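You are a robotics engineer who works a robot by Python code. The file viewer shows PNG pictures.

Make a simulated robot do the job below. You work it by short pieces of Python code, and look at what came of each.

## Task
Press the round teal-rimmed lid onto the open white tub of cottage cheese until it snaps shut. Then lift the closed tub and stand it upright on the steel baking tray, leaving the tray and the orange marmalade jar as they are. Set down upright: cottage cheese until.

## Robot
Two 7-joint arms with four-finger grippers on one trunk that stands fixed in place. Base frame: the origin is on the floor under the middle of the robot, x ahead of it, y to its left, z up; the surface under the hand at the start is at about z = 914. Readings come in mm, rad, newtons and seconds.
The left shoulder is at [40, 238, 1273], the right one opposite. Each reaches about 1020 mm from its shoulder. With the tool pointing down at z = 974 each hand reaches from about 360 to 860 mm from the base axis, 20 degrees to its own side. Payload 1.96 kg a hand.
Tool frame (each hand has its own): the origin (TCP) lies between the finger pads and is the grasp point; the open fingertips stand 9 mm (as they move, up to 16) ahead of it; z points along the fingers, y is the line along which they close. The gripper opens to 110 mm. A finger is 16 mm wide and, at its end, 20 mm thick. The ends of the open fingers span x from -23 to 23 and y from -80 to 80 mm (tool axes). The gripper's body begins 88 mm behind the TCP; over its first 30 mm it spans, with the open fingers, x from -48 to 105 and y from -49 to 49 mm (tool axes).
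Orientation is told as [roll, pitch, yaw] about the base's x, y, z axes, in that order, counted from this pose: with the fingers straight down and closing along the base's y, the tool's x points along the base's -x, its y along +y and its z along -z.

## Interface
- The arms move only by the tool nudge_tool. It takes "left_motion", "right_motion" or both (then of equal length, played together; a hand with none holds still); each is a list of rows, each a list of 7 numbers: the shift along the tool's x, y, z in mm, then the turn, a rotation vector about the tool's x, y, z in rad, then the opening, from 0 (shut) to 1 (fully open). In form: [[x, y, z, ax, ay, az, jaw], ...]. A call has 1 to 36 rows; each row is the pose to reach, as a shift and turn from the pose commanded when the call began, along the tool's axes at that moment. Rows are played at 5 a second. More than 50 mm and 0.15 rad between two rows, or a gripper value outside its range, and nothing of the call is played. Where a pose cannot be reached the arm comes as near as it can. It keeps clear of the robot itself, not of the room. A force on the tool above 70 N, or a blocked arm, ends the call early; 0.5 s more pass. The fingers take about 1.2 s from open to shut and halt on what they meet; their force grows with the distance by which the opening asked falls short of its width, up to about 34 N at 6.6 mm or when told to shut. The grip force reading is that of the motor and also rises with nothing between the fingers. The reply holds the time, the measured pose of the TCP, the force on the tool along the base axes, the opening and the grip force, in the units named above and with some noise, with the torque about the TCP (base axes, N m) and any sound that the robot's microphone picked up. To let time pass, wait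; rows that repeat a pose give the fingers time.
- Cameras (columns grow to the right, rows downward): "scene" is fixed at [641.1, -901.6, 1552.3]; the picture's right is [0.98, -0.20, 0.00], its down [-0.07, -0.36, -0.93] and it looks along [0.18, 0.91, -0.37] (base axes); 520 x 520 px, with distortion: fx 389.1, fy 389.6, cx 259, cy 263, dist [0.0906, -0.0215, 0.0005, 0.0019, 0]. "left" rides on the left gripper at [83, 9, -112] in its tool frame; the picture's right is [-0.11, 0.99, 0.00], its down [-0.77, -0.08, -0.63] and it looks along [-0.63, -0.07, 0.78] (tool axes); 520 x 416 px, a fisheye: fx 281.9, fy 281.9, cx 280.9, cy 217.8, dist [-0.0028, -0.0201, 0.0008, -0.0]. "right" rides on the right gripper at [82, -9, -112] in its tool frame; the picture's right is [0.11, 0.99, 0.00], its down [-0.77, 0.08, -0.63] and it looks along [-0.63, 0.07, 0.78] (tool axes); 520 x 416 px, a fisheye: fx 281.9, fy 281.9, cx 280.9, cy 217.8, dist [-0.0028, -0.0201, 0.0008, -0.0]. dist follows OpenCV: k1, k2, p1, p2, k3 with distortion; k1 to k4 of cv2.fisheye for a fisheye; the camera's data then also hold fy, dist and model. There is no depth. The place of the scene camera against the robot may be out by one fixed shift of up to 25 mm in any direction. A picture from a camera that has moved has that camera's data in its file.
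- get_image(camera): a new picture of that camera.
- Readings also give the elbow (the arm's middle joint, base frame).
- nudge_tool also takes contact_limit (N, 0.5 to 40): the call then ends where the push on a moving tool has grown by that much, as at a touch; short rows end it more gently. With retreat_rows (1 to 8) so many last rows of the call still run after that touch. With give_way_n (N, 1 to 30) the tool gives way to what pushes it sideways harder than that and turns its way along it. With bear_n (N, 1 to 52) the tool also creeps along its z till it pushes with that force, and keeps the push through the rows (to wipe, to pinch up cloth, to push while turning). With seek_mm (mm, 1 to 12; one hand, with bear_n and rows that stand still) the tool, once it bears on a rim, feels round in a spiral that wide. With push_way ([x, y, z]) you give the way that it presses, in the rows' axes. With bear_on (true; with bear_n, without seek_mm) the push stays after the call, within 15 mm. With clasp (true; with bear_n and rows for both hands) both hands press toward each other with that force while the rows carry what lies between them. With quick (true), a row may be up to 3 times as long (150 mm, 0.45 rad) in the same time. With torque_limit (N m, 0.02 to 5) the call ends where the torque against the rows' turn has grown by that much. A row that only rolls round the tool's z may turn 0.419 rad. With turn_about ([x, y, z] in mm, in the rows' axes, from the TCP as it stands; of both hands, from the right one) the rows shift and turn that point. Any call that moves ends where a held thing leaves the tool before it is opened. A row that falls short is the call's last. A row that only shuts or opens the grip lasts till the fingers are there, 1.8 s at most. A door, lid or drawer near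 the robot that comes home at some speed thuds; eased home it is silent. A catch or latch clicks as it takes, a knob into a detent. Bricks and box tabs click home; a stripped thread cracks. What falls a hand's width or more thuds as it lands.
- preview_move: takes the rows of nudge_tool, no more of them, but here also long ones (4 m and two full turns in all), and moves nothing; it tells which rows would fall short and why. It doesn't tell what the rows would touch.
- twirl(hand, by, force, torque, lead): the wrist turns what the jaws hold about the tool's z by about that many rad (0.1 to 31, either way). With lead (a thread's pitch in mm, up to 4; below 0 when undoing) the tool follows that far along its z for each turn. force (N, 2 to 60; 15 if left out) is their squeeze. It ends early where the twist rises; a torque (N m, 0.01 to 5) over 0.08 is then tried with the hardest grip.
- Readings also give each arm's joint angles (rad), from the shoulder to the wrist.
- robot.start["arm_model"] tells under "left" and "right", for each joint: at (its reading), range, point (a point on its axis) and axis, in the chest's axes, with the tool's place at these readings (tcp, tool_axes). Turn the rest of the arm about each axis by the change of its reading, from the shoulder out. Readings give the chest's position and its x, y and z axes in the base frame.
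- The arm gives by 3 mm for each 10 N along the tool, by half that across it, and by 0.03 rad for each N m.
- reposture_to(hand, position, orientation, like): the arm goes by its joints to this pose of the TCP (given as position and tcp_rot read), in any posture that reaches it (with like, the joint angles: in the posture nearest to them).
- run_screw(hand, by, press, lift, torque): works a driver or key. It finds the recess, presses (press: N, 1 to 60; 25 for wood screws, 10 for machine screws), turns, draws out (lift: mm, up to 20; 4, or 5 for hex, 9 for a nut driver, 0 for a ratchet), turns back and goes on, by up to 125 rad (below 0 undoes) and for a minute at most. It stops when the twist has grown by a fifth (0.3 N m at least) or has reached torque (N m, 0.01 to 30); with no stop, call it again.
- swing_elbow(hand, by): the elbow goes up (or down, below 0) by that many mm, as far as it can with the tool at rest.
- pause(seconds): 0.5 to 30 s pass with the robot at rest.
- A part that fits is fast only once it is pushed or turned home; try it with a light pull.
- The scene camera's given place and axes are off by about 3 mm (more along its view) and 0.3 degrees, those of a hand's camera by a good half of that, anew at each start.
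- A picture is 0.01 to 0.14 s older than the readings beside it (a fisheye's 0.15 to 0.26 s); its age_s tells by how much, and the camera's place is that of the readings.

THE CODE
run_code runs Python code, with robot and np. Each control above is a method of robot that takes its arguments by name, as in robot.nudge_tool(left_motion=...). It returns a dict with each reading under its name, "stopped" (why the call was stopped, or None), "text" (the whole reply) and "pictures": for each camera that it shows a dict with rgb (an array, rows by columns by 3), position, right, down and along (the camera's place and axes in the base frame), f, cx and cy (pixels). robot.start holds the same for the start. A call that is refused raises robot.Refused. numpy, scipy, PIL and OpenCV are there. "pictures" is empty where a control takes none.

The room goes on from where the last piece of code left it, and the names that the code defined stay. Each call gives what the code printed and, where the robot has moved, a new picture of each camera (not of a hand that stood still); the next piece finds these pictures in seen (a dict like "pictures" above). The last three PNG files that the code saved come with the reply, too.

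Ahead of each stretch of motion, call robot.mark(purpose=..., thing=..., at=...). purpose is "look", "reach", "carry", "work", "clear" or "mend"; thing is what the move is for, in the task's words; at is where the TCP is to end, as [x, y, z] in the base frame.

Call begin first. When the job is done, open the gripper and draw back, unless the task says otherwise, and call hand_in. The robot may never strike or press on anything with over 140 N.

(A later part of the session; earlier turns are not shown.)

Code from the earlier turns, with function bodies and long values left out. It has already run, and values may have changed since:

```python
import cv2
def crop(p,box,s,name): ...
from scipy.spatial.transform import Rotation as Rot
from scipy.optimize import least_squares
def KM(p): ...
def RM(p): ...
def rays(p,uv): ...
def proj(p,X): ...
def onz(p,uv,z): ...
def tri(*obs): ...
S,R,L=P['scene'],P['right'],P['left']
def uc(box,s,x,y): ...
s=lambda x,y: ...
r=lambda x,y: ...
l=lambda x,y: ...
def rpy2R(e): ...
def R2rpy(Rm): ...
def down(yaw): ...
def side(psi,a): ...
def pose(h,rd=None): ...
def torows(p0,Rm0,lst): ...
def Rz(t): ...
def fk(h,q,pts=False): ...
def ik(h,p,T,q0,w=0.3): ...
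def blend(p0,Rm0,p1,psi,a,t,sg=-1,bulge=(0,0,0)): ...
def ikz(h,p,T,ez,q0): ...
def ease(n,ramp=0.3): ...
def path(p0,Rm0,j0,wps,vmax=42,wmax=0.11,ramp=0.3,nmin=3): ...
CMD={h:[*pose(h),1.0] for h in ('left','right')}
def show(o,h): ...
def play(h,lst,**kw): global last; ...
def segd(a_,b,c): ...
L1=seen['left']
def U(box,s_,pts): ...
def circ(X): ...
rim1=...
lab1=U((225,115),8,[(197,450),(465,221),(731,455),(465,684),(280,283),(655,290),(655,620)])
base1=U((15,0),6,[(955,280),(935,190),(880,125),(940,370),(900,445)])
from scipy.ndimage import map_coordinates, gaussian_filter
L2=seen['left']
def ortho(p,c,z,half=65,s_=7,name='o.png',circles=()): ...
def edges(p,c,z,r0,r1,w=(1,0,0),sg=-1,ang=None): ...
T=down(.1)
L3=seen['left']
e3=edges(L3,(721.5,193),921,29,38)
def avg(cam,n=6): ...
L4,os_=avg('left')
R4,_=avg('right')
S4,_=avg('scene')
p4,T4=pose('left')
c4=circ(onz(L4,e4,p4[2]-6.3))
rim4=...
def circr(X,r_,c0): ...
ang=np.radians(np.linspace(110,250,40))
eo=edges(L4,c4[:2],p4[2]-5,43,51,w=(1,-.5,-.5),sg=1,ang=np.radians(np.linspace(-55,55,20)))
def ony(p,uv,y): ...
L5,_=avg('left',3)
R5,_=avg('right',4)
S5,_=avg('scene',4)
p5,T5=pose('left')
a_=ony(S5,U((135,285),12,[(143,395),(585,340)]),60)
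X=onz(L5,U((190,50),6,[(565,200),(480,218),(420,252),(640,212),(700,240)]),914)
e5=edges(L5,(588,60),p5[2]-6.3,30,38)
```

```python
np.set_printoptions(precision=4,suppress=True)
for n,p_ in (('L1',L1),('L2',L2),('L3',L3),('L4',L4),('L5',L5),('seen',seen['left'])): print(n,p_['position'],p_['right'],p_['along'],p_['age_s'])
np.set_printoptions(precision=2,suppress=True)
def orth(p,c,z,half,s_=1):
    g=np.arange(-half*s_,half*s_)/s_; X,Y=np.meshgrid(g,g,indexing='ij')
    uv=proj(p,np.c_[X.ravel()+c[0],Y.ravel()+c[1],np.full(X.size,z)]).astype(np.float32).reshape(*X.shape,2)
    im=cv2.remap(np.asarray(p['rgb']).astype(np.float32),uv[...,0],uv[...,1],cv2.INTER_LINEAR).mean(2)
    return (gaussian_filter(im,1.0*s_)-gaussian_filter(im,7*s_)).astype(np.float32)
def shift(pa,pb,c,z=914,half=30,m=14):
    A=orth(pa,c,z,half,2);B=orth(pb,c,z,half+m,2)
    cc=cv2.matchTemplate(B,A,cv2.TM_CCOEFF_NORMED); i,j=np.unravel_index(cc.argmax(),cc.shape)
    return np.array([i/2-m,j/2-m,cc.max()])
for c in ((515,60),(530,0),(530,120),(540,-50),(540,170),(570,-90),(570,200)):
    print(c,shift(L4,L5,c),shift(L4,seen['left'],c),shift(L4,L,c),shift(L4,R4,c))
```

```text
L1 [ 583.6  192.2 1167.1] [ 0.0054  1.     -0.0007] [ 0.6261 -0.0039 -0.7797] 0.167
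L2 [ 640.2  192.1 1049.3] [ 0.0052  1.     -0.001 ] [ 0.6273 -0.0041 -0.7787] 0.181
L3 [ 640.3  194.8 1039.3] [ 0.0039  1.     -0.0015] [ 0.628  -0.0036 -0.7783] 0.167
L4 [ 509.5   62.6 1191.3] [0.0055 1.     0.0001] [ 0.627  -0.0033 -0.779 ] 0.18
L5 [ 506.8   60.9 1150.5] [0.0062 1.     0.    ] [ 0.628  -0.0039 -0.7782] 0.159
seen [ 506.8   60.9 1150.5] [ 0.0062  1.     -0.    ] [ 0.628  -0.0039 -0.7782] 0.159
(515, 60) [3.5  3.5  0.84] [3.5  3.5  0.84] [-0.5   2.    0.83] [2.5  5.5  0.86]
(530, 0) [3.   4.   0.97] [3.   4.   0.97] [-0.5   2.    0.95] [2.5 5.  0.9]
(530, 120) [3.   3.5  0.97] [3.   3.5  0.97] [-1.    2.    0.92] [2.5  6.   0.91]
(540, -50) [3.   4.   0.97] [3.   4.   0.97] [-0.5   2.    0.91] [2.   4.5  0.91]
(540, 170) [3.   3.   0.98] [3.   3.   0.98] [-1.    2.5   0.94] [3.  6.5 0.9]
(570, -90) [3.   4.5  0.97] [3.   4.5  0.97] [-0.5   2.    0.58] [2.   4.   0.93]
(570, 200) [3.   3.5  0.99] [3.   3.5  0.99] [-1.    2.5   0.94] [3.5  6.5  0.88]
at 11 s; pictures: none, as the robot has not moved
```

```python
def adj(p,x):
    q=dict(p); Rm=Rot.from_rotvec(x[3:]).as_matrix()@RM(p)
    q['position']=p['position']+x[:3]; q['right'],q['down'],q['along']=Rm.T; return q
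def shift2(pa,pb,c,z=914,half=20,m=10):
    A=orth(pa,c,z,half,1);B=orth(pb,c,z,half+m,1)
    if A.std()<0.8: return None
    cc=cv2.matchTemplate(B,A,cv2.TM_CCOEFF_NORMED); i,j=np.unravel_index(cc.argmax(),cc.shape)
    if cc.max()<0.82 or min(i,j)==0 or max(i,j)==2*m: return None
    f=lambda a_,b_,c_:0.5*(a_-c_)/(a_-2*b_+c_)
    return np.array([i-m+f(cc[i-1,j],cc[i,j],cc[i+1,j]),j-m+f(cc[i,j-1],cc[i,j],cc[i,j+1])])
def vis(p,c):
    uv=proj(p,[[c[0]+a_,c[1]+b_,914] for a_ in (-20,20) for b_ in (-20,20)])
    return (uv[:,0]>5).all() and (uv[:,0]<515).all() and (uv[:,1]>3).all() and (uv[:,1]<350).all() and (np.hypot(uv[:,0]-281,uv[:,1]-218)<295).all()
def bundle(cams):
    obs={}
    for i in range(len(cams)):
        for j in range(i+1,len(cams)):
            ua=[];ub=[]
            for x in range(380,830,45):
                for y in range(-180,400,45):
                    if vis(cams[i],(x,y)) and vis(cams[j],(x,y)):
                        d=shift2(cams[i],cams[j],(x,y))
                        if d is not None: ua.append(proj(cams[i],[x,y,914])[0]); ub.append(proj(cams[j],[x+d[0],y+d[1],914])[0])
            if len(ua)>3: obs[i,j]=(np.array(ua),np.array(ub))
    def f(x):
        x=x.reshape(-1,6); cs=[adj(c,xx) for c,xx in zip(cams,x)]
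        return np.concatenate([((onz(cs[i],a_,914)-onz(cs[j],b_,914))[:,:2]/0.4).ravel() for (i,j),(a_,b_) in obs.items()]+[(x/[3,3,3,.01,.01,.01]).ravel()])
    o_=least_squares(f,np.zeros(6*len(cams)),loss='soft_l1',x_scale=np.tile([1,1,1,.004,.004,.004],len(cams)))
    x=o_.x.reshape(-1,6); print({k:len(v[0]) for k,v in obs.items()},'med res',np.median(np.abs(o_.fun))*.4); print(x*[1,1,1,1000,1000,1000])
    return [adj(c,xx) for c,xx in zip(cams,x)]
B=bundle([L,R4,L1,L3,L4,L5])
bL,bR,bL1,bL3,bL4,bL5=B
for z in (1019,1021,1023): print(z,circ(onz(bL4,rim4,z)),circ(onz(bL1,rim1,z)),circ(onz(bR,[r(200,500),r(583,480),r(385,648),r(395,338)],z)))
print('base',circ(onz(bL1,base1,914)),circr(onz(bL5,U((190,50),6,[(565,200),(480,218),(420,252),(640,212),(700,240)]),914),36.6,[588,60]))
for z in (919,921,923): print('label on counter',z,circ(onz(bL1,lab1,z)),circ(onz(bL3,e3,z)))
dz=bL3['position'][2]-921
print('label now',bL5['position'][2]-dz,circ(onz(bL5,e5,bL5['position'][2]-dz)))
```

```text
{(0, 1): 60, (0, 2): 18, (0, 3): 5, (0, 4): 27, (0, 5): 28, (1, 2): 13, (1, 4): 23, (1, 5): 25, (2, 3): 6, (2, 4): 9, (2, 5): 9, (3, 5): 4, (4, 5): 37} med res 0.0852170980998892
[[ 2.62 -0.08 -0.52  0.5  -0.26 -0.19]
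 [ 0.91 -0.4  -2.42 -4.19 -0.35  2.57]
 [-0.92  0.68 -0.6  -3.35  1.18 -0.47]
 [-1.64 -1.59  0.42 -1.36 -0.33 -1.01]
 [ 0.75  2.64  0.23 -0.99 -3.27  0.42]
 [-1.38 -0.79  1.38 -2.26  0.61  0.66]]
1019 [589.79  62.    43.4    0.19] [588.93  58.71  45.53   0.77] [591.15  62.44  45.67   0.22]
1021 [588.87  62.04  42.9    0.18] [588.84  60.52  44.91   0.75] [589.81  61.67  45.48   0.22]
1023 [587.95  62.08  42.4    0.18] [588.76  62.34  44.29   0.74] [588.46  60.91  45.29   0.22]
base [588.22  60.64  36.58   0.14] [590.39  62.2 ]
label on counter 919 [723.01 192.74  33.74   0.19] [723.07 191.67  33.94   0.07]
label on counter 921 [721.88 192.74  33.47   0.19] [721.67 191.7   33.38   0.06]
label on counter 923 [720.74 192.74  33.19   0.19] [720.27 191.72  32.82   0.06]
label now 1033.1534498846054 [588.05  58.59  33.36   0.11]
at 11 s; pictures: none, as the robot has not moved
```

```python
robot.mark(purpose='carry',thing='round teal-rimmed lid',at=[589,62.5,1029])
x,y=588.9,62.6
o=play('left',[((x,y,z),T,.74) for z in (1038,1036.5,1035,1033.5,1032,1030.5,1029,1027.5,1026,1024.5)],contact_limit=6)
```

```text
t 12.3 stopped stopped in row 5 (left hand): the force on the tool changed by as much as was asked; the commanded pose now lies on the row's line, as far along as the tool got
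  position [589.1, 62.8, 1038.2]
  tcp_rot [0.0, 0.004, 0.101]
  ft_force [0.3, 0.0, 0.8]
  moment [0.02, 0.02, -0.01]
  finger_gap 88.9
  finger_force 32.1
  joint angles [1.936, 0.298, -2.14, 1.684, -1.597, 1.302, -2.203]
  elbow [450.1, 342.4, 1409.6]
["left joints allow a turn about the tool's z of: [0.698, -5.236]", "stopped in row 5 (left hand): the force on the tool changed by as much as was asked; the commanded pose now lies on the row's line, as far along as the tool got"]
at 12 s; pictures: scene
```

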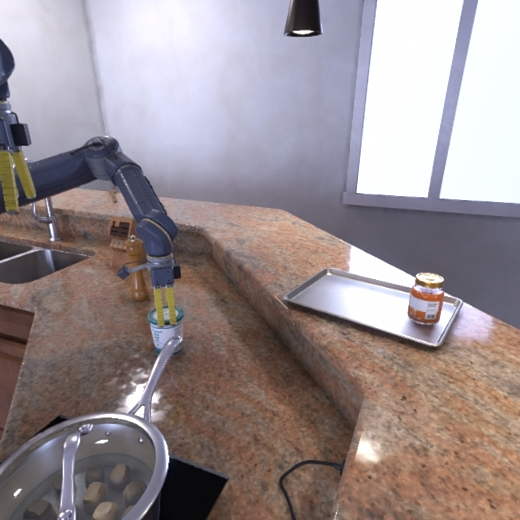

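```python
L6,_=avg('left',3); R6,_=avg('right',4); S6,_=avg('scene',4); p6,T6=pose('left')
B=bundle([L,R4,L1,L3,L4,L6])
bL,bR,bL1,bL3,bL4,bL6=B
for z in (1021,1023,1025): print(z,circ(onz(bL4,rim4,z)),circ(onz(bL1,rim1,z)),circ(onz(bR,[r(200,500),r(583,480),r(385,648),r(395,338)],z)))
dz=bL3['position'][2]-921; zl=bL6['position'][2]-dz
e6=edges(bL6,(589,62),zl,30,38)
print('label now',zl,circ(onz(bL6,e6,zl)))
crop(L6,(190,50,370,150),6,'a.png')
crop(R6,(295,155,385,245),10,'b.png')
crop(S6,(135,285,205,365),12,'c.png')
```

```text
{(0, 1): 60, (0, 2): 18, (0, 3): 5, (0, 4): 27, (0, 5): 27, (1, 2): 13, (1, 4): 23, (1, 5): 25, (2, 3): 6, (2, 4): 9, (2, 5): 9, (3, 5): 4, (4, 5): 36} med res 0.09334562611067554
[[ 2.29  0.17 -0.21  0.33 -0.44 -0.69]
 [ 0.52 -0.45 -1.97 -4.28 -0.38  2.1 ]
 [-0.97  0.64 -0.44 -3.31  0.96 -0.88]
 [-1.63 -1.65  0.48 -1.39 -0.65 -1.23]
 [ 0.8   2.51  0.45 -0.84 -2.77  0.1 ]
 [-0.78 -0.86  0.71 -4.21 -3.13 -1.35]]
1021 [588.93  61.91  42.95   0.18] [588.78  60.34  44.96   0.75] [589.82  61.6   45.52   0.22]
1023 [588.01  61.94  42.45   0.18] [588.69  62.16  44.34   0.74] [588.47  60.84  45.33   0.22]
1025 [587.09  61.98  41.94   0.18] [588.61  63.98  43.72   0.73] [587.13  60.08  45.14   0.21]
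label now 1030.123018630873 [589.29  60.33  33.28   0.07]
at 12 s; pictures: a.png, b.png, c.png
```

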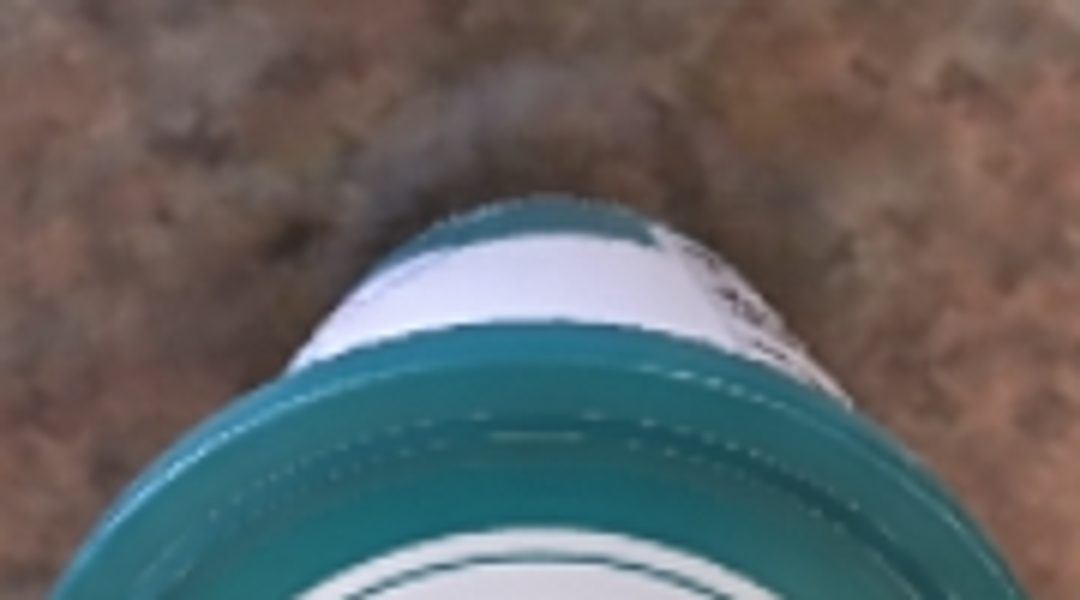

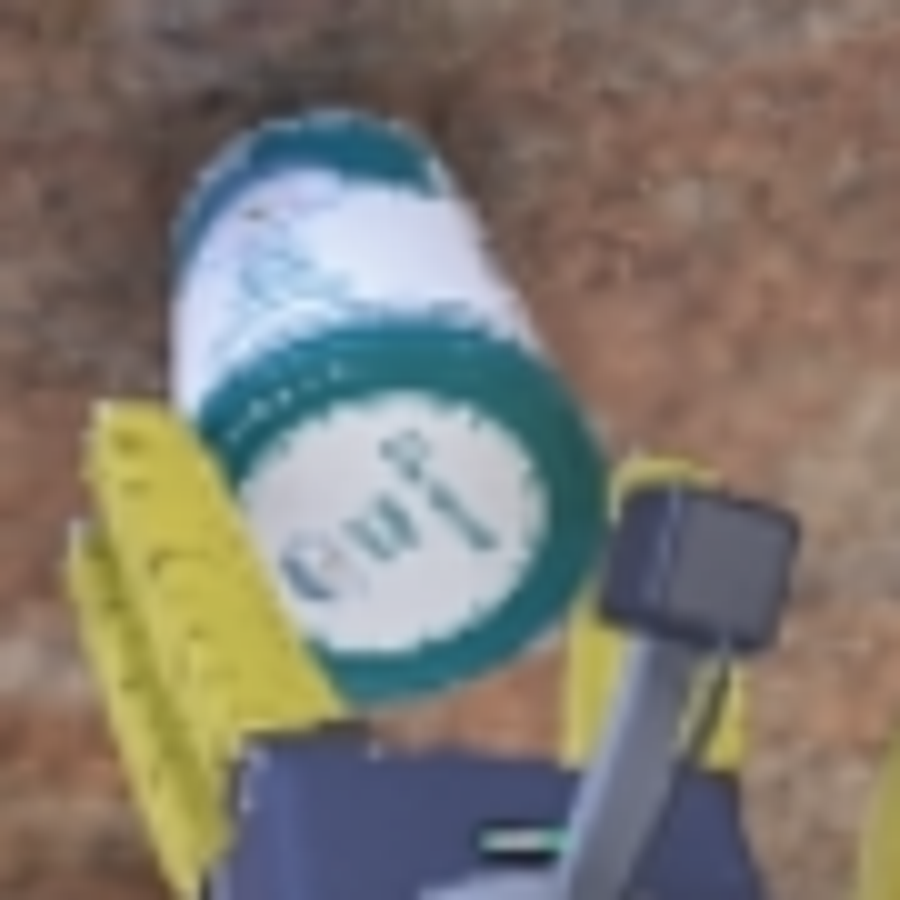

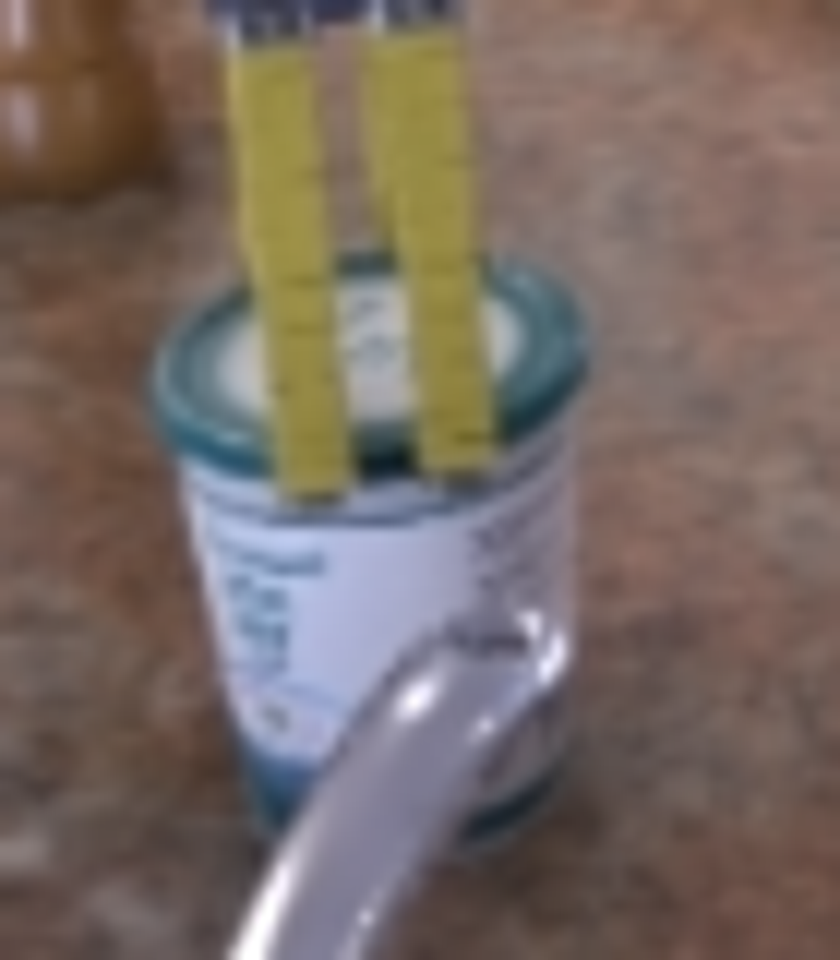

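```python
robot.mark(purpose='work',thing='round teal-rimmed lid',at=[589,63.5,1030])
c=CMD['left'][0]+np.array([-0.3,1.0,0])
o=play('left',[(c,T,.74)]*8,bear_n=28)
print(o['text'])
L7,_=avg('left',2); S7,_=avg('scene',4)
crop(L7,(160,60,400,280),4,'a.png'); crop(S7,(135,285,205,365),12,'c.png')
```

```text
t 14.1 stopped None
  position [588.5, 63.8, 1029.0]
  tcp_rot [-0.014, -0.011, 0.104]
  ft_force [-1.3, 5.2, 27.1]
  moment [-0.16, -0.05, 0.02]
  finger_gap 92.5
  finger_force 32.0
  joint angles [1.922, 0.307, -2.14, 1.696, -1.618, 1.272, -2.173]
  elbow [448.0, 346.6, 1405.2]
["left joints allow a turn about the tool's z of: [0.698, -5.236]", 'heard: snap']
time_s: 14.1
left_position: [588.5, 63.8, 1029.0]
left_tcp_rot: [-0.014, -0.011, 0.104]
left_ft_force: [-1.3, 5.2, 27.1]
left_mean force: [-0.9, 1.43, 20.65]
left_moment: [-0.16, -0.05, 0.02]
left_finger_gap: 92.5
left_finger_force: 32.0
left_joint angles: [1.922, 0.307, -2.14, 1.696, -1.618, 1.272, -2.173]
left_elbow: [448.0, 346.6, 1405.2]
right_position: [349.6, -101.2, 1383.9]
right_tcp_rot: [0.002, 0.001, 0.103]
right_ft_force: [0.3, -1.0, 0.4]
right_mean force: [-0.05, 0.19, -0.02]
right_moment: [-0.03, 0.01, 0.02]
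right_finger_gap: 110.0
right_finger_force: 0.0
right_joint angles: [2.164, 0.517, -1.267, 2.025, -1.653, 2.292, -2.389]
right_elbow: [366.0, -428.4, 1503.3]
left joints allow a turn about the tool's z of: [0.698, -5.236]
chest position: [-0.9, 0.8, 1273.2]
chest axes: [[1.0, 0.0001, 0.0008], [-0.0001, 1.0, -0.0001], [-0.0008, 0.0001, 1.0]]
heard: snap
at 14 s; pictures: scene, left, a.png, c.png
```

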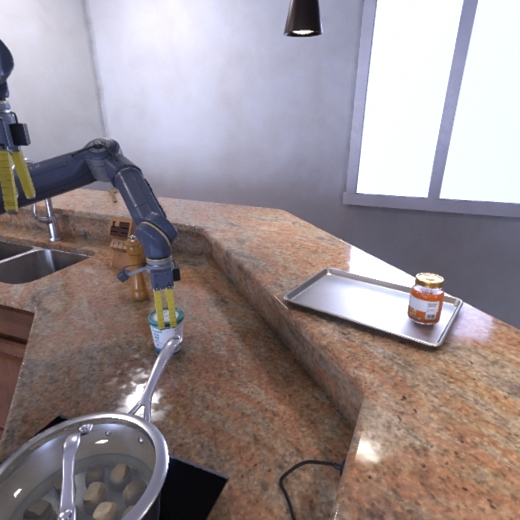

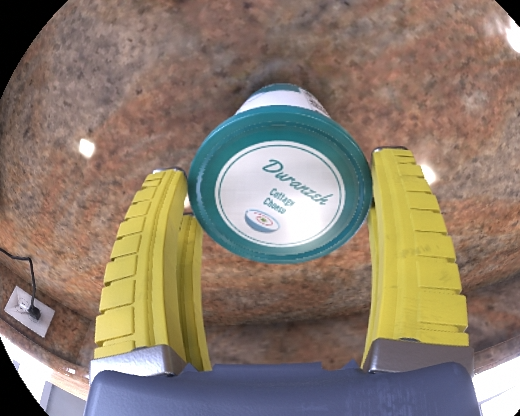

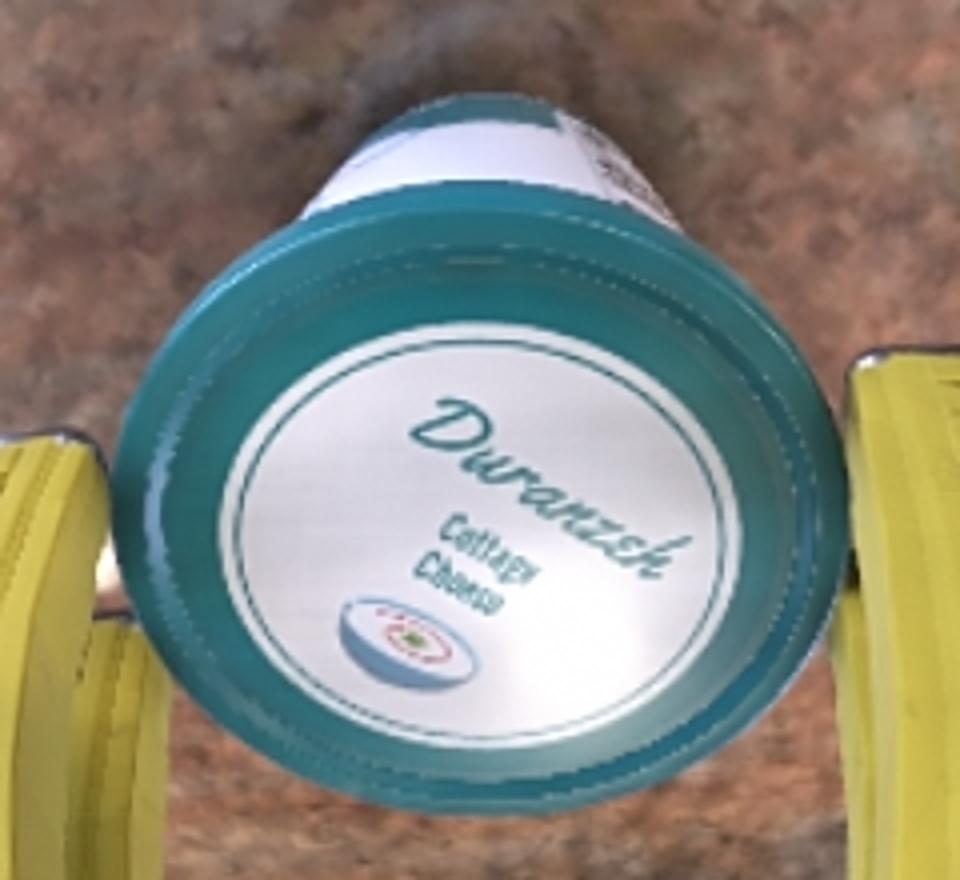

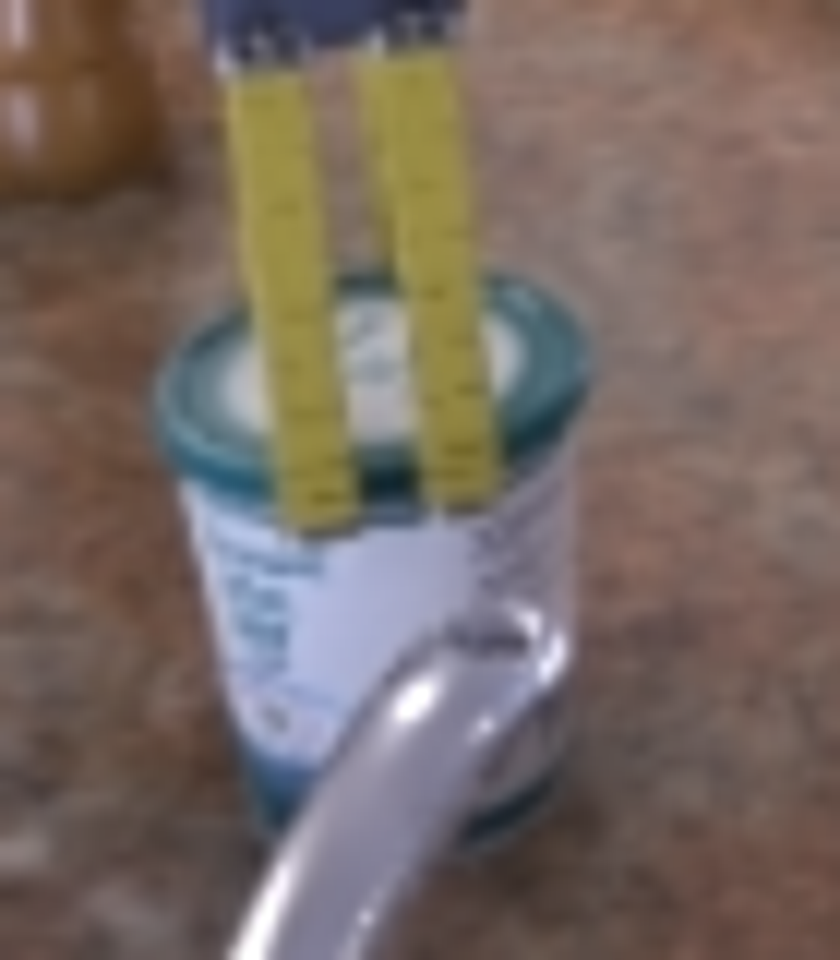

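```python
robot.mark(purpose='work',thing='round teal-rimmed lid',at=[589,63.5,1035])
o=robot.nudge_tool(left_motion=[[0,0,-z,0,0,0,.74] for z in (4,8,11,13,13,13)]); last=o
show(o,'left'); print(o.get('left_mean force'))
```

```text
t 15.6 stopped None
  position [588.3, 63.7, 1030.0]
  tcp_rot [-0.005, 0.002, 0.105]
  ft_force [2.1, -0.1, 1.7]
  moment [-0.07, -0.04, 0.0]
  finger_gap 89.8
  finger_force 32.8
  joint angles [1.923, 0.302, -2.142, 1.688, -1.607, 1.29, -2.19]
  elbow [451.5, 343.8, 1406.8]
["left joints allow a turn about the tool's z of: [0.698, -5.236]"]
[1.35, -0.46, 1.8]
at 16 s; pictures: scene
```

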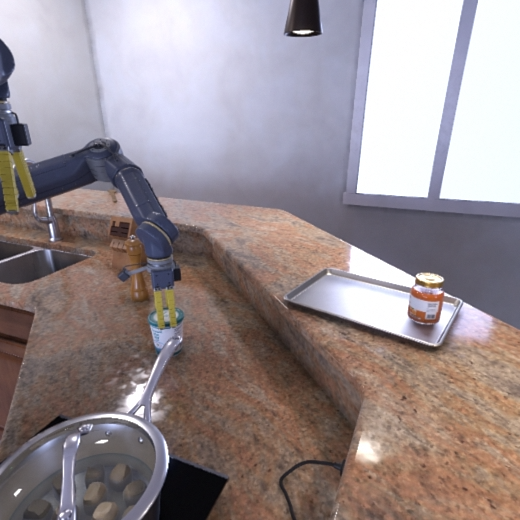

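```python
o=robot.nudge_tool(left_motion=[[0,0,-z,0,0,0,.74] for z in (2,4,4,4,4)]); last=o
show(o,'left'); print(o.get('left_mean force'))
```

```text
t 16.7 stopped None
  position [588.4, 63.1, 1031.5]
  tcp_rot [-0.002, 0.005, 0.106]
  ft_force [0.6, 0.1, -4.2]
  moment [0.03, -0.01, 0.02]
  finger_gap 89.2
  finger_force 31.7
  joint angles [1.927, 0.302, -2.14, 1.689, -1.604, 1.293, -2.192]
  elbow [449.5, 344.0, 1404.0]
["left joints allow a turn about the tool's z of: [0.698, -5.236]"]
[0.12, 0.19, -4.54]
at 17 s; pictures: scene
```

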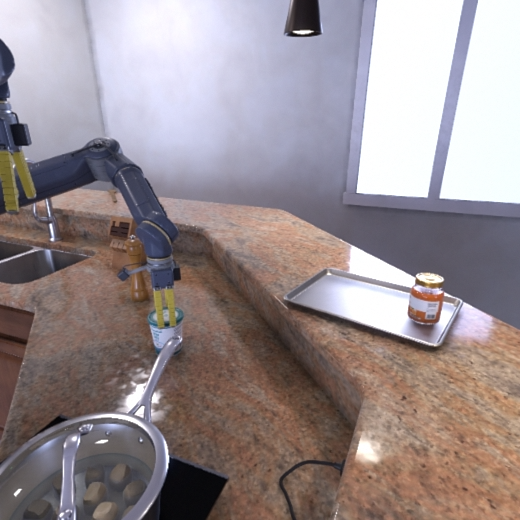

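```python
tub=np.array([589.,62.])
a=np.radians(24)
q0=np.array(last['right_joint angles'])
for psi,back,up,ez in ((0.6,105,15,1380),(0.8,105,15,1380),(0.95,105,15,1380)):
    Rg=side(psi,a); g=np.r_[tub,976.]; pre=g-Rg[:,2]*back+[0,0,up]
    q,e,PP=ikz('right',pre,Rg,ez,np.array([1.7,.2,-2.3,2.2,0.2,-1.3,-.6]))
    qg,eg=ik('right',g,Rg,q); PG=fk('right',qg,True)[2]
    print(psi,'pre',pre,q,round(e,1),'grasp',qg,PG[3].round(),PG[5].round())
    pa=fk('right',q0)[0]
    for t in np.linspace(0,1,9):
        p,T_,PP=fk('right',q0+(q-q0)*t,True); print('    ',p.round(),T_[:,2],'dev',round(segd(pa,pre,p)),'elb',PP[3].round(),'wr',PP[5].round())
```

```text
0.6 pre [ 509.83    7.84 1033.71] [ 1.88  0.2  -2.5   2.4   0.35 -1.61 -0.33] 0.0 grasp [ 1.79  0.08 -2.51  2.07  0.25 -1.36 -0.34] [ 478. -253. 1346.] [ 417.  -56. 1069.]
     [ 351. -102. 1385.] [-0.  0. -1.] dev 0 elb [ 366. -430. 1506.] wr [ 351. -102. 1613.]
     [ 352.  -35. 1323.] [-0.12  0.16 -0.98] dev 54 elb [ 384. -413. 1494.] wr [ 378.  -72. 1546.]
     [ 333.   32. 1274.] [-0.28  0.36 -0.89] dev 120 elb [ 400. -396. 1480.] wr [ 395.  -51. 1477.]
     [ 317.   92. 1242.] [-0.38  0.58 -0.72] dev 178 elb [ 414. -380. 1466.] wr [ 404.  -40. 1406.]
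     [ 327.  138. 1216.] [-0.33  0.78 -0.54] dev 212 elb [ 428. -364. 1450.] wr [ 403.  -38. 1338.]
     [ 367.  160. 1180.] [-0.12  0.9  -0.41] dev 211 elb [ 439. -349. 1433.] wr [ 395.  -46. 1274.]
     [ 424.  145. 1129.] [ 0.19  0.9  -0.38] dev 170 elb [ 449. -334. 1415.] wr [ 381.  -61. 1216.]
     [ 477.   89. 1073.] [ 0.51  0.76 -0.41] dev 93 elb [ 458. -320. 1398.] wr [ 361.  -83. 1167.]
     [ 510.    8. 1034.] [ 0.75  0.52 -0.41] dev 0 elb [ 465. -306. 1380.] wr [ 338. -110. 1126.]
0.8 pre [ 522.17   -6.81 1033.71] [ 1.89  0.37 -2.52  2.34 -0.03 -1.2  -0.55] 0.0 grasp [ 1.76  0.2  -2.47  2.03 -0.05 -1.08 -0.51] [ 474. -308. 1332.] [ 444.  -87. 1069.]
     [ 351. -102. 1385.] [-0.  0. -1.] dev 0 elb [ 366. -430. 1506.] wr [ 351. -102. 1613.]
     [ 363.  -48. 1325.] [-0.09  0.14 -0.99] dev 40 elb [ 380. -421. 1493.] wr [ 383.  -81. 1549.]
     [ 359.    5. 1272.] [-0.21  0.32 -0.92] dev 89 elb [ 393. -413. 1478.] wr [ 407.  -69. 1482.]
     [ 354.   54. 1232.] [-0.3   0.52 -0.8 ] dev 135 elb [ 405. -406. 1463.] wr [ 422.  -65. 1414.]
     [ 361.   92. 1201.] [-0.29  0.71 -0.64] dev 164 elb [ 416. -400. 1447.] wr [ 428.  -70. 1346.]
     [ 391.  112. 1168.] [-0.16  0.85 -0.5 ] dev 169 elb [ 425. -394. 1430.] wr [ 426.  -82. 1282.]
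     [ 436.  105. 1127.] [ 0.09  0.9  -0.42] dev 142 elb [ 433. -388. 1413.] wr [ 416. -101. 1223.]
     [ 485.   64. 1079.] [ 0.38  0.83 -0.4 ] dev 83 elb [ 441. -384. 1397.] wr [ 399. -126. 1170.]
     [ 522.   -7. 1034.] [ 0.64  0.66 -0.41] dev 0 elb [ 447. -380. 1380.] wr [ 377. -156. 1126.]
0.95 pre [ 533.2   -16.02 1033.71] [ 1.9   0.46 -2.53  2.26 -0.31 -0.9  -0.6 ] 0.0 grasp [ 1.75  0.27 -2.45  1.98 -0.29 -0.85 -0.56] [ 469. -337. 1326.] [ 468. -107. 1069.]
     [ 351. -102. 1385.] [-0.  0. -1.] dev 0 elb [ 366. -430. 1506.] wr [ 351. -102. 1613.]
     [ 372.  -57. 1327.] [-0.07  0.13 -0.99] dev 32 elb [ 378. -426. 1492.] wr [ 387.  -86. 1553.]
     [ 380.  -12. 1274.] [-0.16  0.29 -0.94] dev 68 elb [ 389. -423. 1477.] wr [ 416.  -79. 1488.]
     [ 383.   28. 1229.] [-0.23  0.47 -0.85] dev 104 elb [ 398. -421. 1461.] wr [ 436.  -80. 1422.]
     [ 394.   60. 1191.] [-0.24  0.65 -0.72] dev 128 elb [ 407. -419. 1445.] wr [ 448.  -88. 1355.]
     [ 418.   77. 1157.] [-0.15  0.8  -0.59] dev 134 elb [ 415. -418. 1429.] wr [ 451. -104. 1291.]
     [ 454.   73. 1119.] [ 0.04  0.87 -0.49] dev 115 elb [ 421. -418. 1412.] wr [ 446. -126. 1230.]
     [ 497.   42. 1077.] [ 0.28  0.86 -0.43] dev 69 elb [ 427. -418. 1396.] wr [ 432. -153. 1174.]
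     [ 533.  -16. 1034.] [ 0.53  0.74 -0.41] dev 0 elb [ 431. -419. 1380.] wr [ 412. -185. 1126.]
at 17 s; pictures: none, as the robot has not moved
```

```python
c=np.array([588.4,63.1,1033.2]); CMD['left']=[c,T,.74]
c1=c-[0,0,3.3]
lst=[(c1,T,.74),(c1,T,1.0)]+path(c1,T,1.0,[((586,66,1090),T,1),((540,160,1210),T,1),((450,330,1320),T,1)],vmax=42)
pv=robot.preview_move(left_motion=torows(c,T,lst)); print(len(lst),pv['text'])
if 'short' not in pv['text']:
    robot.mark(purpose='clear',thing='round teal-rimmed lid',at=[450,330,1320])
    o=play('left',lst)
    R8,_=avg('right',4); S8,_=avg('scene',4)
    crop(R8,(295,155,385,245),10,'b.png'); crop(S8,(135,285,205,365),12,'c.png')
```

```text
17 every row is in reach
t 21.0 stopped None
  position [449.7, 331.0, 1321.3]
  tcp_rot [0.003, -0.002, 0.103]
  ft_force [0.2, -1.5, 0.1]
  moment [-0.05, -0.01, 0.02]
  finger_gap 109.6
  finger_force 0.1
  joint angles [2.583, 0.925, -2.155, 1.953, -1.62, 1.998, -2.827]
  elbow [211.9, 572.8, 1506.2]
["left joints allow a turn about the tool's z of: [0.175, -5.76]"]
at 21 s; pictures: scene, left, b.png, c.png
```

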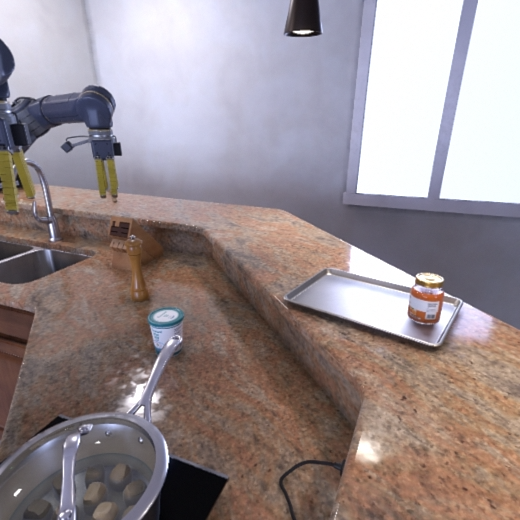

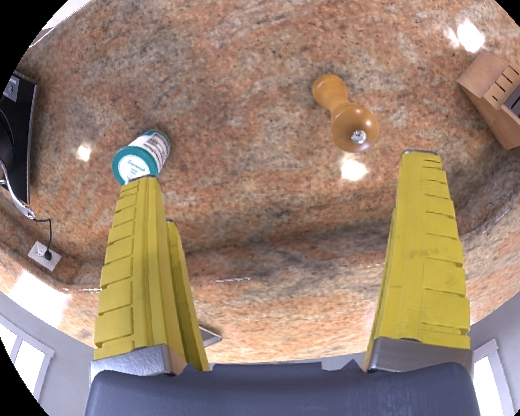

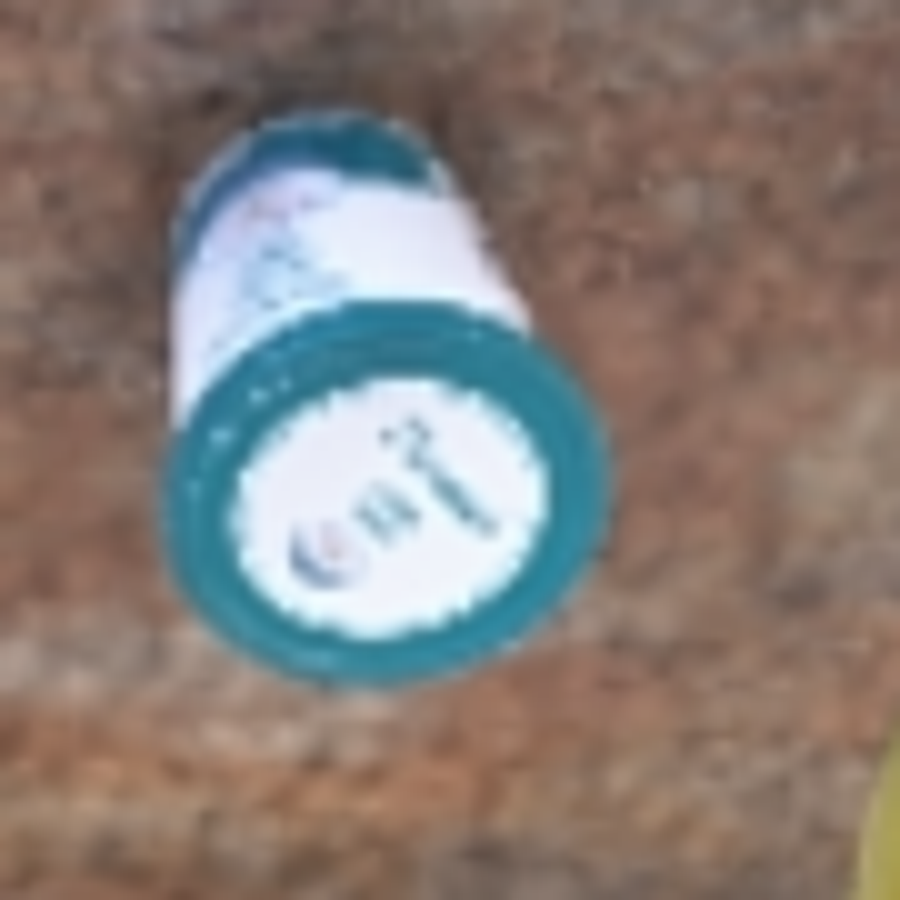

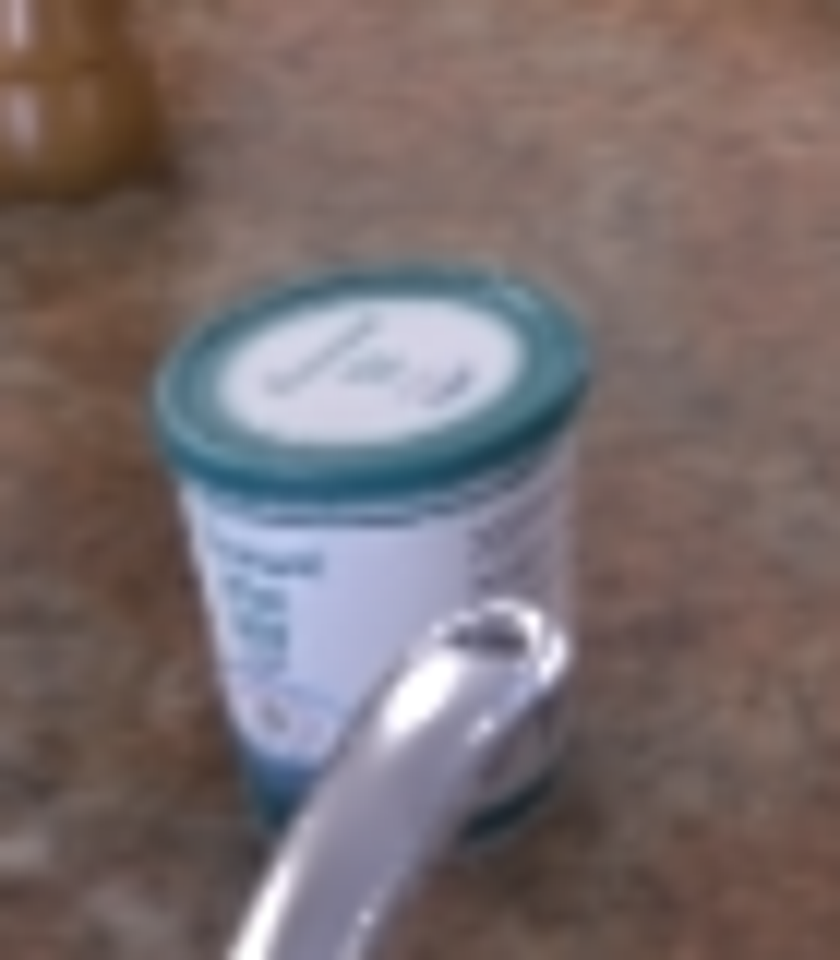

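```python
A_=tri((bR,h_(605,100)),(bL,h_(212,190)))[0] if (h_:=lambda x,y:uc((170,290),6,x,y)) else None
B_=tri((bR,h_(860,305)),(bL,h_(600,368)))[0]; print(A_,B_)
pts=[(A_,s(72,240)),(B_,s(283,93)),(np.array([721.8,192.5,921]),uc((120,270),8,738,399)),(np.array([589,61.6,1024]),uc((135,285),12,372,369))]
o_=least_squares(lambda x:np.r_[np.concatenate([proj(adj(S8,x),X)[0]-uv for X,uv in pts])/0.5,x/[15,15,15,.004,.004,.004]],np.zeros(6),x_scale=[1,1,1,.001,.001,.001]); print(o_.x,o_.fun[:8])
SX=o_.x; bS=adj(S8,SX)
print('rim',onz(bS,[s(72,240),s(290,92),s(962,255),s(840,482)],A_[2]))
print('floor corner B',tri((bS,s(290,122)),(bR,h_(825,295))))
ortho(bS,(1050,-30),A_[2],220,2,'a.png',[(990,-15,37)])
ortho(bR,(1050,-30),A_[2],220,2,'b.png',[(990,-15,37)])
a=np.radians(24); psi=0.75; Rg=side(psi,a); g=np.r_[tub,976.]; pre=g-Rg[:,2]*120+[0,0,20]
qpre,e,PP=ikz('right',pre,Rg,1370,np.array([1.7,.2,-2.3,2.2,0.2,-1.3,-.6])); print(pre,qpre,e)
HP=np.array([[x,y,z] for x in(-23,23) for y in(-85,-55,55,85) for z in (12,-40,-88)]+[[105,0,-100]])
for t in np.linspace(0,1,11):
    p,T_,PP=fk('right',q0+(qpre-q0)*t,True); W=p+HP@T_.T
    d=np.hypot(np.maximum(np.linalg.norm(W[:,:2]-tub,axis=1)-48,0),np.maximum(W[:,2]-1027,0)).min()
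    print(round(t,1),p.round(),'dev',round(segd(fk('right',q0)[0],pre,p)),'tub',round(d),'ymax',W[:,1].max().round())
for psi1 in (0.05,0.15):
    q=qpre.copy()
    lst=path(pre,Rg,1,[(g,Rg,1)])+path(g,Rg,1,[((595,61,1060),Rg,1),((720,38,1165),side(.5,a),1),((930,-3,1175),side(psi1+.05,a),1),((990,-15,1160),side(psi1,a),1),((990,-15,1128),side(psi1,a),1)])
    for i,(p,T_,j) in enumerate(lst):
        q,e=ik('right',np.array(p,float),T_,q); PP=fk('right',q,True)[2]
        if i%3==0 or i==len(lst)-1: print(np.round(p),q,round(e,1),PP[3].round(),'handle',round(segd(PP[3],PP[5],np.array([612,-190,1113.]))))
```

```text
[ 903.32  -12.79 1079.23] [1081.56  160.89 1081.48]
[13.97 -6.15 -6.29  0.    0.    0.  ] [ 1.34  1.26 -1.2  -0.52  0.3  -0.07 -0.5  -0.75]
rim [[ 902.53   -8.85 1079.23]
 [1089.58  164.36 1079.23]
 [1345.11 -111.69 1079.23]
 [1158.84 -286.17 1079.23]]
floor corner B (array([1082.29,  141.03, 1072.25]), [array([ 0.32, -0.92]), array([-0.16, -0.87])])
[ 508.79  -12.72 1044.81] [ 1.87  0.41 -2.46  2.41  0.09 -1.29 -0.61] 3.6112893673131484e-13
0.0 [ 351. -102. 1385.] dev 0 tub 394 ymax -15.0
0.1 [ 359.  -59. 1337.] dev 33 tub 350 ymax 28.0
0.2 [ 354.  -15. 1294.] dev 73 tub 310 ymax 71.0
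0.3 [ 344.   27. 1260.] dev 115 tub 278 ymax 109.0
0.4 [ 339.   65. 1236.] dev 151 tub 266 ymax 142.0
0.5 [ 346.   95. 1216.] dev 174 tub 249 ymax 162.0
0.6 [ 369.  113. 1194.] dev 179 tub 208 ymax 164.0
0.7 [ 405.  114. 1165.] dev 164 tub 146 ymax 141.0
0.8 [ 446.   93. 1127.] dev 127 tub 81 ymax 131.0
0.9 [ 483.   49. 1084.] dev 71 tub 34 ymax 109.0
1.0 [ 509.  -13. 1045.] dev 0 tub 66 ymax 63.0
[ 523.    1. 1032.] [ 1.84  0.37 -2.45  2.35  0.08 -1.27 -0.6 ] 0.0 [ 451. -380. 1361.] handle 232
[589.  62. 976.] [ 1.73  0.22 -2.42  2.04  0.04 -1.13 -0.58] 0.0 [ 475. -315. 1318.] handle 170
[ 591.   62. 1019.] [ 1.82  0.23 -2.4   2.09  0.09 -1.1  -0.59] 0.0 [ 468. -319. 1359.] handle 184
[ 618.   57. 1103.] [ 2.01  0.23 -2.38  2.11  0.26 -1.02 -0.59] 0.0 [ 444. -316. 1440.] handle 212
[ 715.   39. 1164.] [ 2.13  0.18 -2.41  1.88  0.4  -0.81 -0.64] 0.0 [ 425. -296. 1487.] handle 208
[ 816.   19. 1172.] [ 2.11  0.06 -2.51  1.56  0.58 -0.69 -0.69] 0.0 [ 434. -245. 1477.] handle 211
[ 924.   -2. 1175.] [ 1.96 -0.05 -2.55  1.08  1.   -0.56 -1.08] 0.0 [ 458. -196. 1417.] handle 231
[ 990.  -15. 1150.] [ 1.73 -0.13 -2.48  0.58  1.39 -0.48 -1.65] 0.0 [ 475. -162. 1319.] handle 194
[ 990.  -15. 1128.] [ 1.7  -0.14 -2.5   0.56  1.34 -0.47 -1.61] 0.0 [ 475. -159. 1305.] handle 179
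[ 523.    1. 1032.] [ 1.84  0.37 -2.45  2.35  0.08 -1.27 -0.6 ] 0.0 [ 451. -380. 1361.] handle 232
[589.  62. 976.] [ 1.73  0.22 -2.42  2.04  0.04 -1.13 -0.58] 0.0 [ 475. -315. 1318.] handle 170
[ 591.   62. 1019.] [ 1.82  0.23 -2.4   2.09  0.09 -1.1  -0.59] 0.0 [ 468. -319. 1359.] handle 184
[ 618.   57. 1103.] [ 2.01  0.23 -2.38  2.11  0.26 -1.02 -0.59] 0.0 [ 444. -316. 1440.] handle 212
[ 715.   39. 1164.] [ 2.13  0.18 -2.41  1.88  0.4  -0.81 -0.64] 0.0 [ 425. -296. 1487.] handle 208
[ 816.   19. 1172.] [ 2.1   0.08 -2.5   1.56  0.51 -0.64 -0.7 ] 0.0 [ 436. -256. 1474.] handle 204
[ 924.   -2. 1175.] [ 1.96 -0.02 -2.55  1.09  0.86 -0.45 -1.07] 0.0 [ 458. -211. 1419.] handle 223
[ 990.  -15. 1150.] [ 1.75 -0.09 -2.48  0.62  1.37 -0.36 -1.74] 0.0 [ 476. -178. 1326.] handle 189
[ 990.  -15. 1128.] [ 1.72 -0.1  -2.5   0.6   1.31 -0.34 -1.68] 0.0 [ 478. -176. 1311.] handle 173
at 21 s; pictures: a.png, b.png
```

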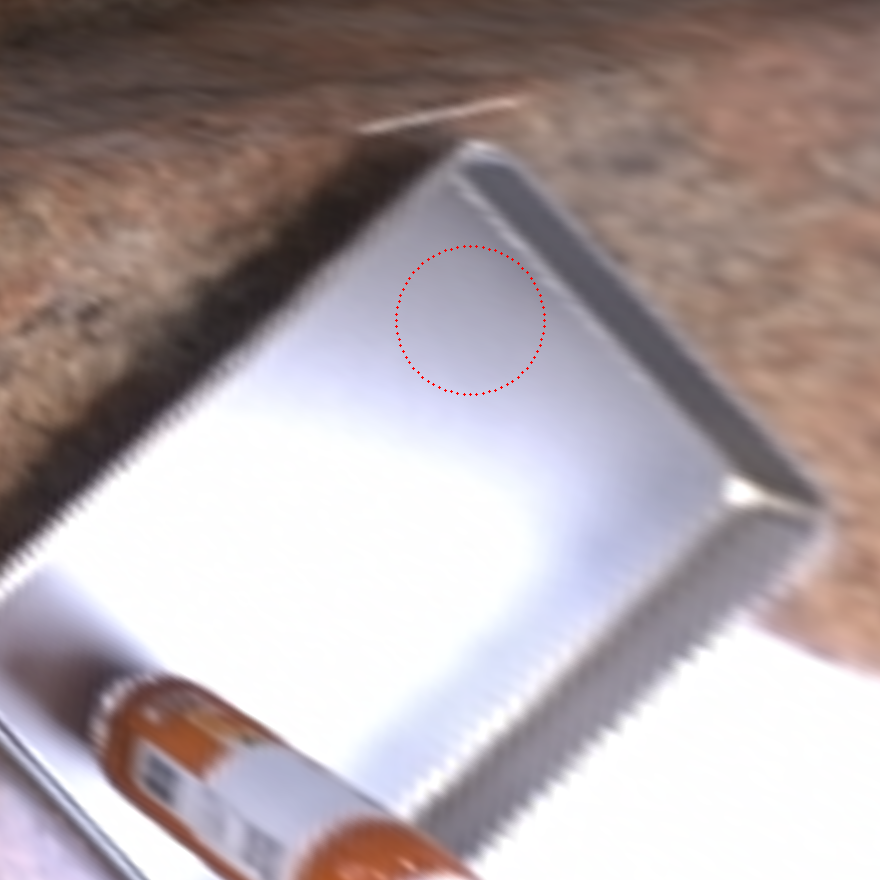

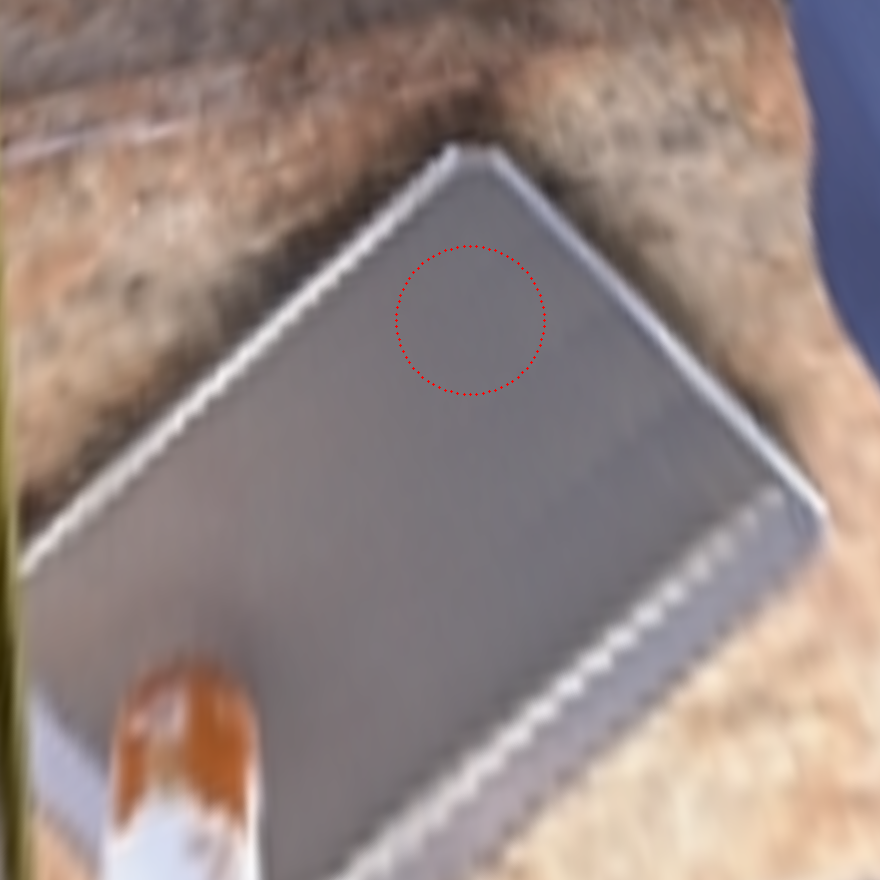

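```python
a=np.radians(22); psi=0.75; Rg=side(psi,a); g=np.r_[tub,976.]; pre=g-Rg[:,2]*122+[0,0,28]
qpre,e,PP=ikz('right',pre,Rg,1370,qpre); print(pre,qpre,R2rpy(Rg))
robot.mark(purpose='reach',thing='closed tub of cottage cheese',at=g.tolist())
o=robot.reposture_to(hand='right',position=pre.tolist(),orientation=R2rpy(Rg).tolist(),like=qpre.tolist()); last=o
CMD['right']=[pre,Rg,1.0]; show(o,'right')
```

```text
[ 506.23  -15.1  1049.7 ] [ 1.87  0.41 -2.48  2.42  0.06 -1.34 -0.57] [ 0.    1.19 -2.39]
t 27.0 stopped None
  position [505.6, -14.1, 1049.6]
  tcp_rot [-0.012, 1.191, -2.399]
  ft_force [0.1, 0.2, -0.1]
  moment [0.0, 0.0, -0.01]
  finger_gap 110.0
  finger_force 0.1
  joint angles [1.836, 0.442, -2.435, 2.424, 0.063, -1.312, -0.628]
  elbow [442.3, -407.7, 1354.3]
[]
at 27 s; pictures: scene, right
```

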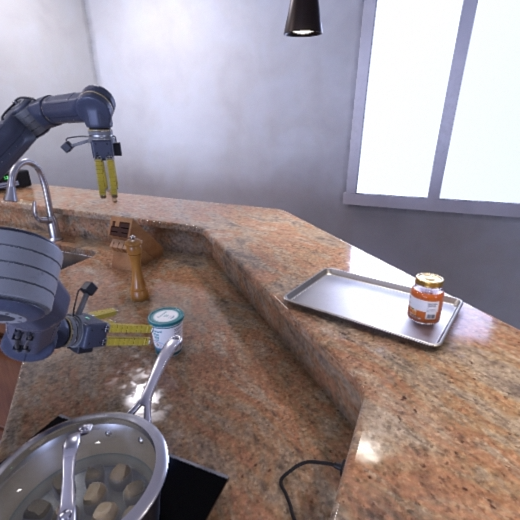

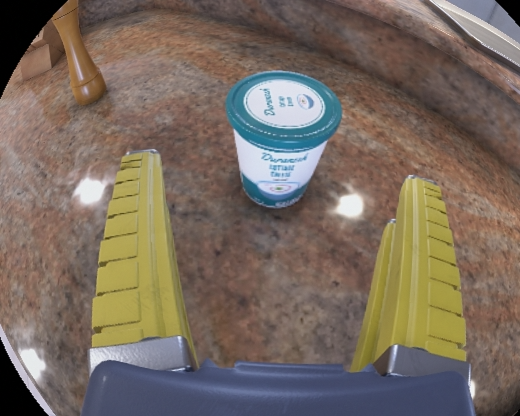

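```python
R9=seen['right']
e9=edges(R9,tub,1024,27,39)
for z in (1022,1024,1026): print(z,circ(onz(R9,e9,z)))
crop(R9,(210,55,360,220),6,'a.png')
psi1=0.15
lst=path(pre,Rg,1,[(g-Rg[:,2]*55+[0,0,-6],Rg,1),(g,Rg,1)],vmax=26)
ex=[((595,61,1060),Rg,1),((720,38,1165),side(.5,a),1),((930,-3,1175),side(psi1+.05,a),1),((1000,-18,1160),side(psi1,a),1),((1000,-18,1120),side(psi1,a),1),((1005,-18,1120),side(psi1,a),1)]
print(len(lst),robot.preview_move(right_motion=torows(pre,Rg,lst+ex))['text'])
```

```text
1022 [593.12  68.38  34.26   0.28]
1024 [591.1   66.66  33.79   0.27]
1026 [589.08  64.94  33.32   0.27]
7 every row is in reach
at 27 s; pictures: scene, a.png
```

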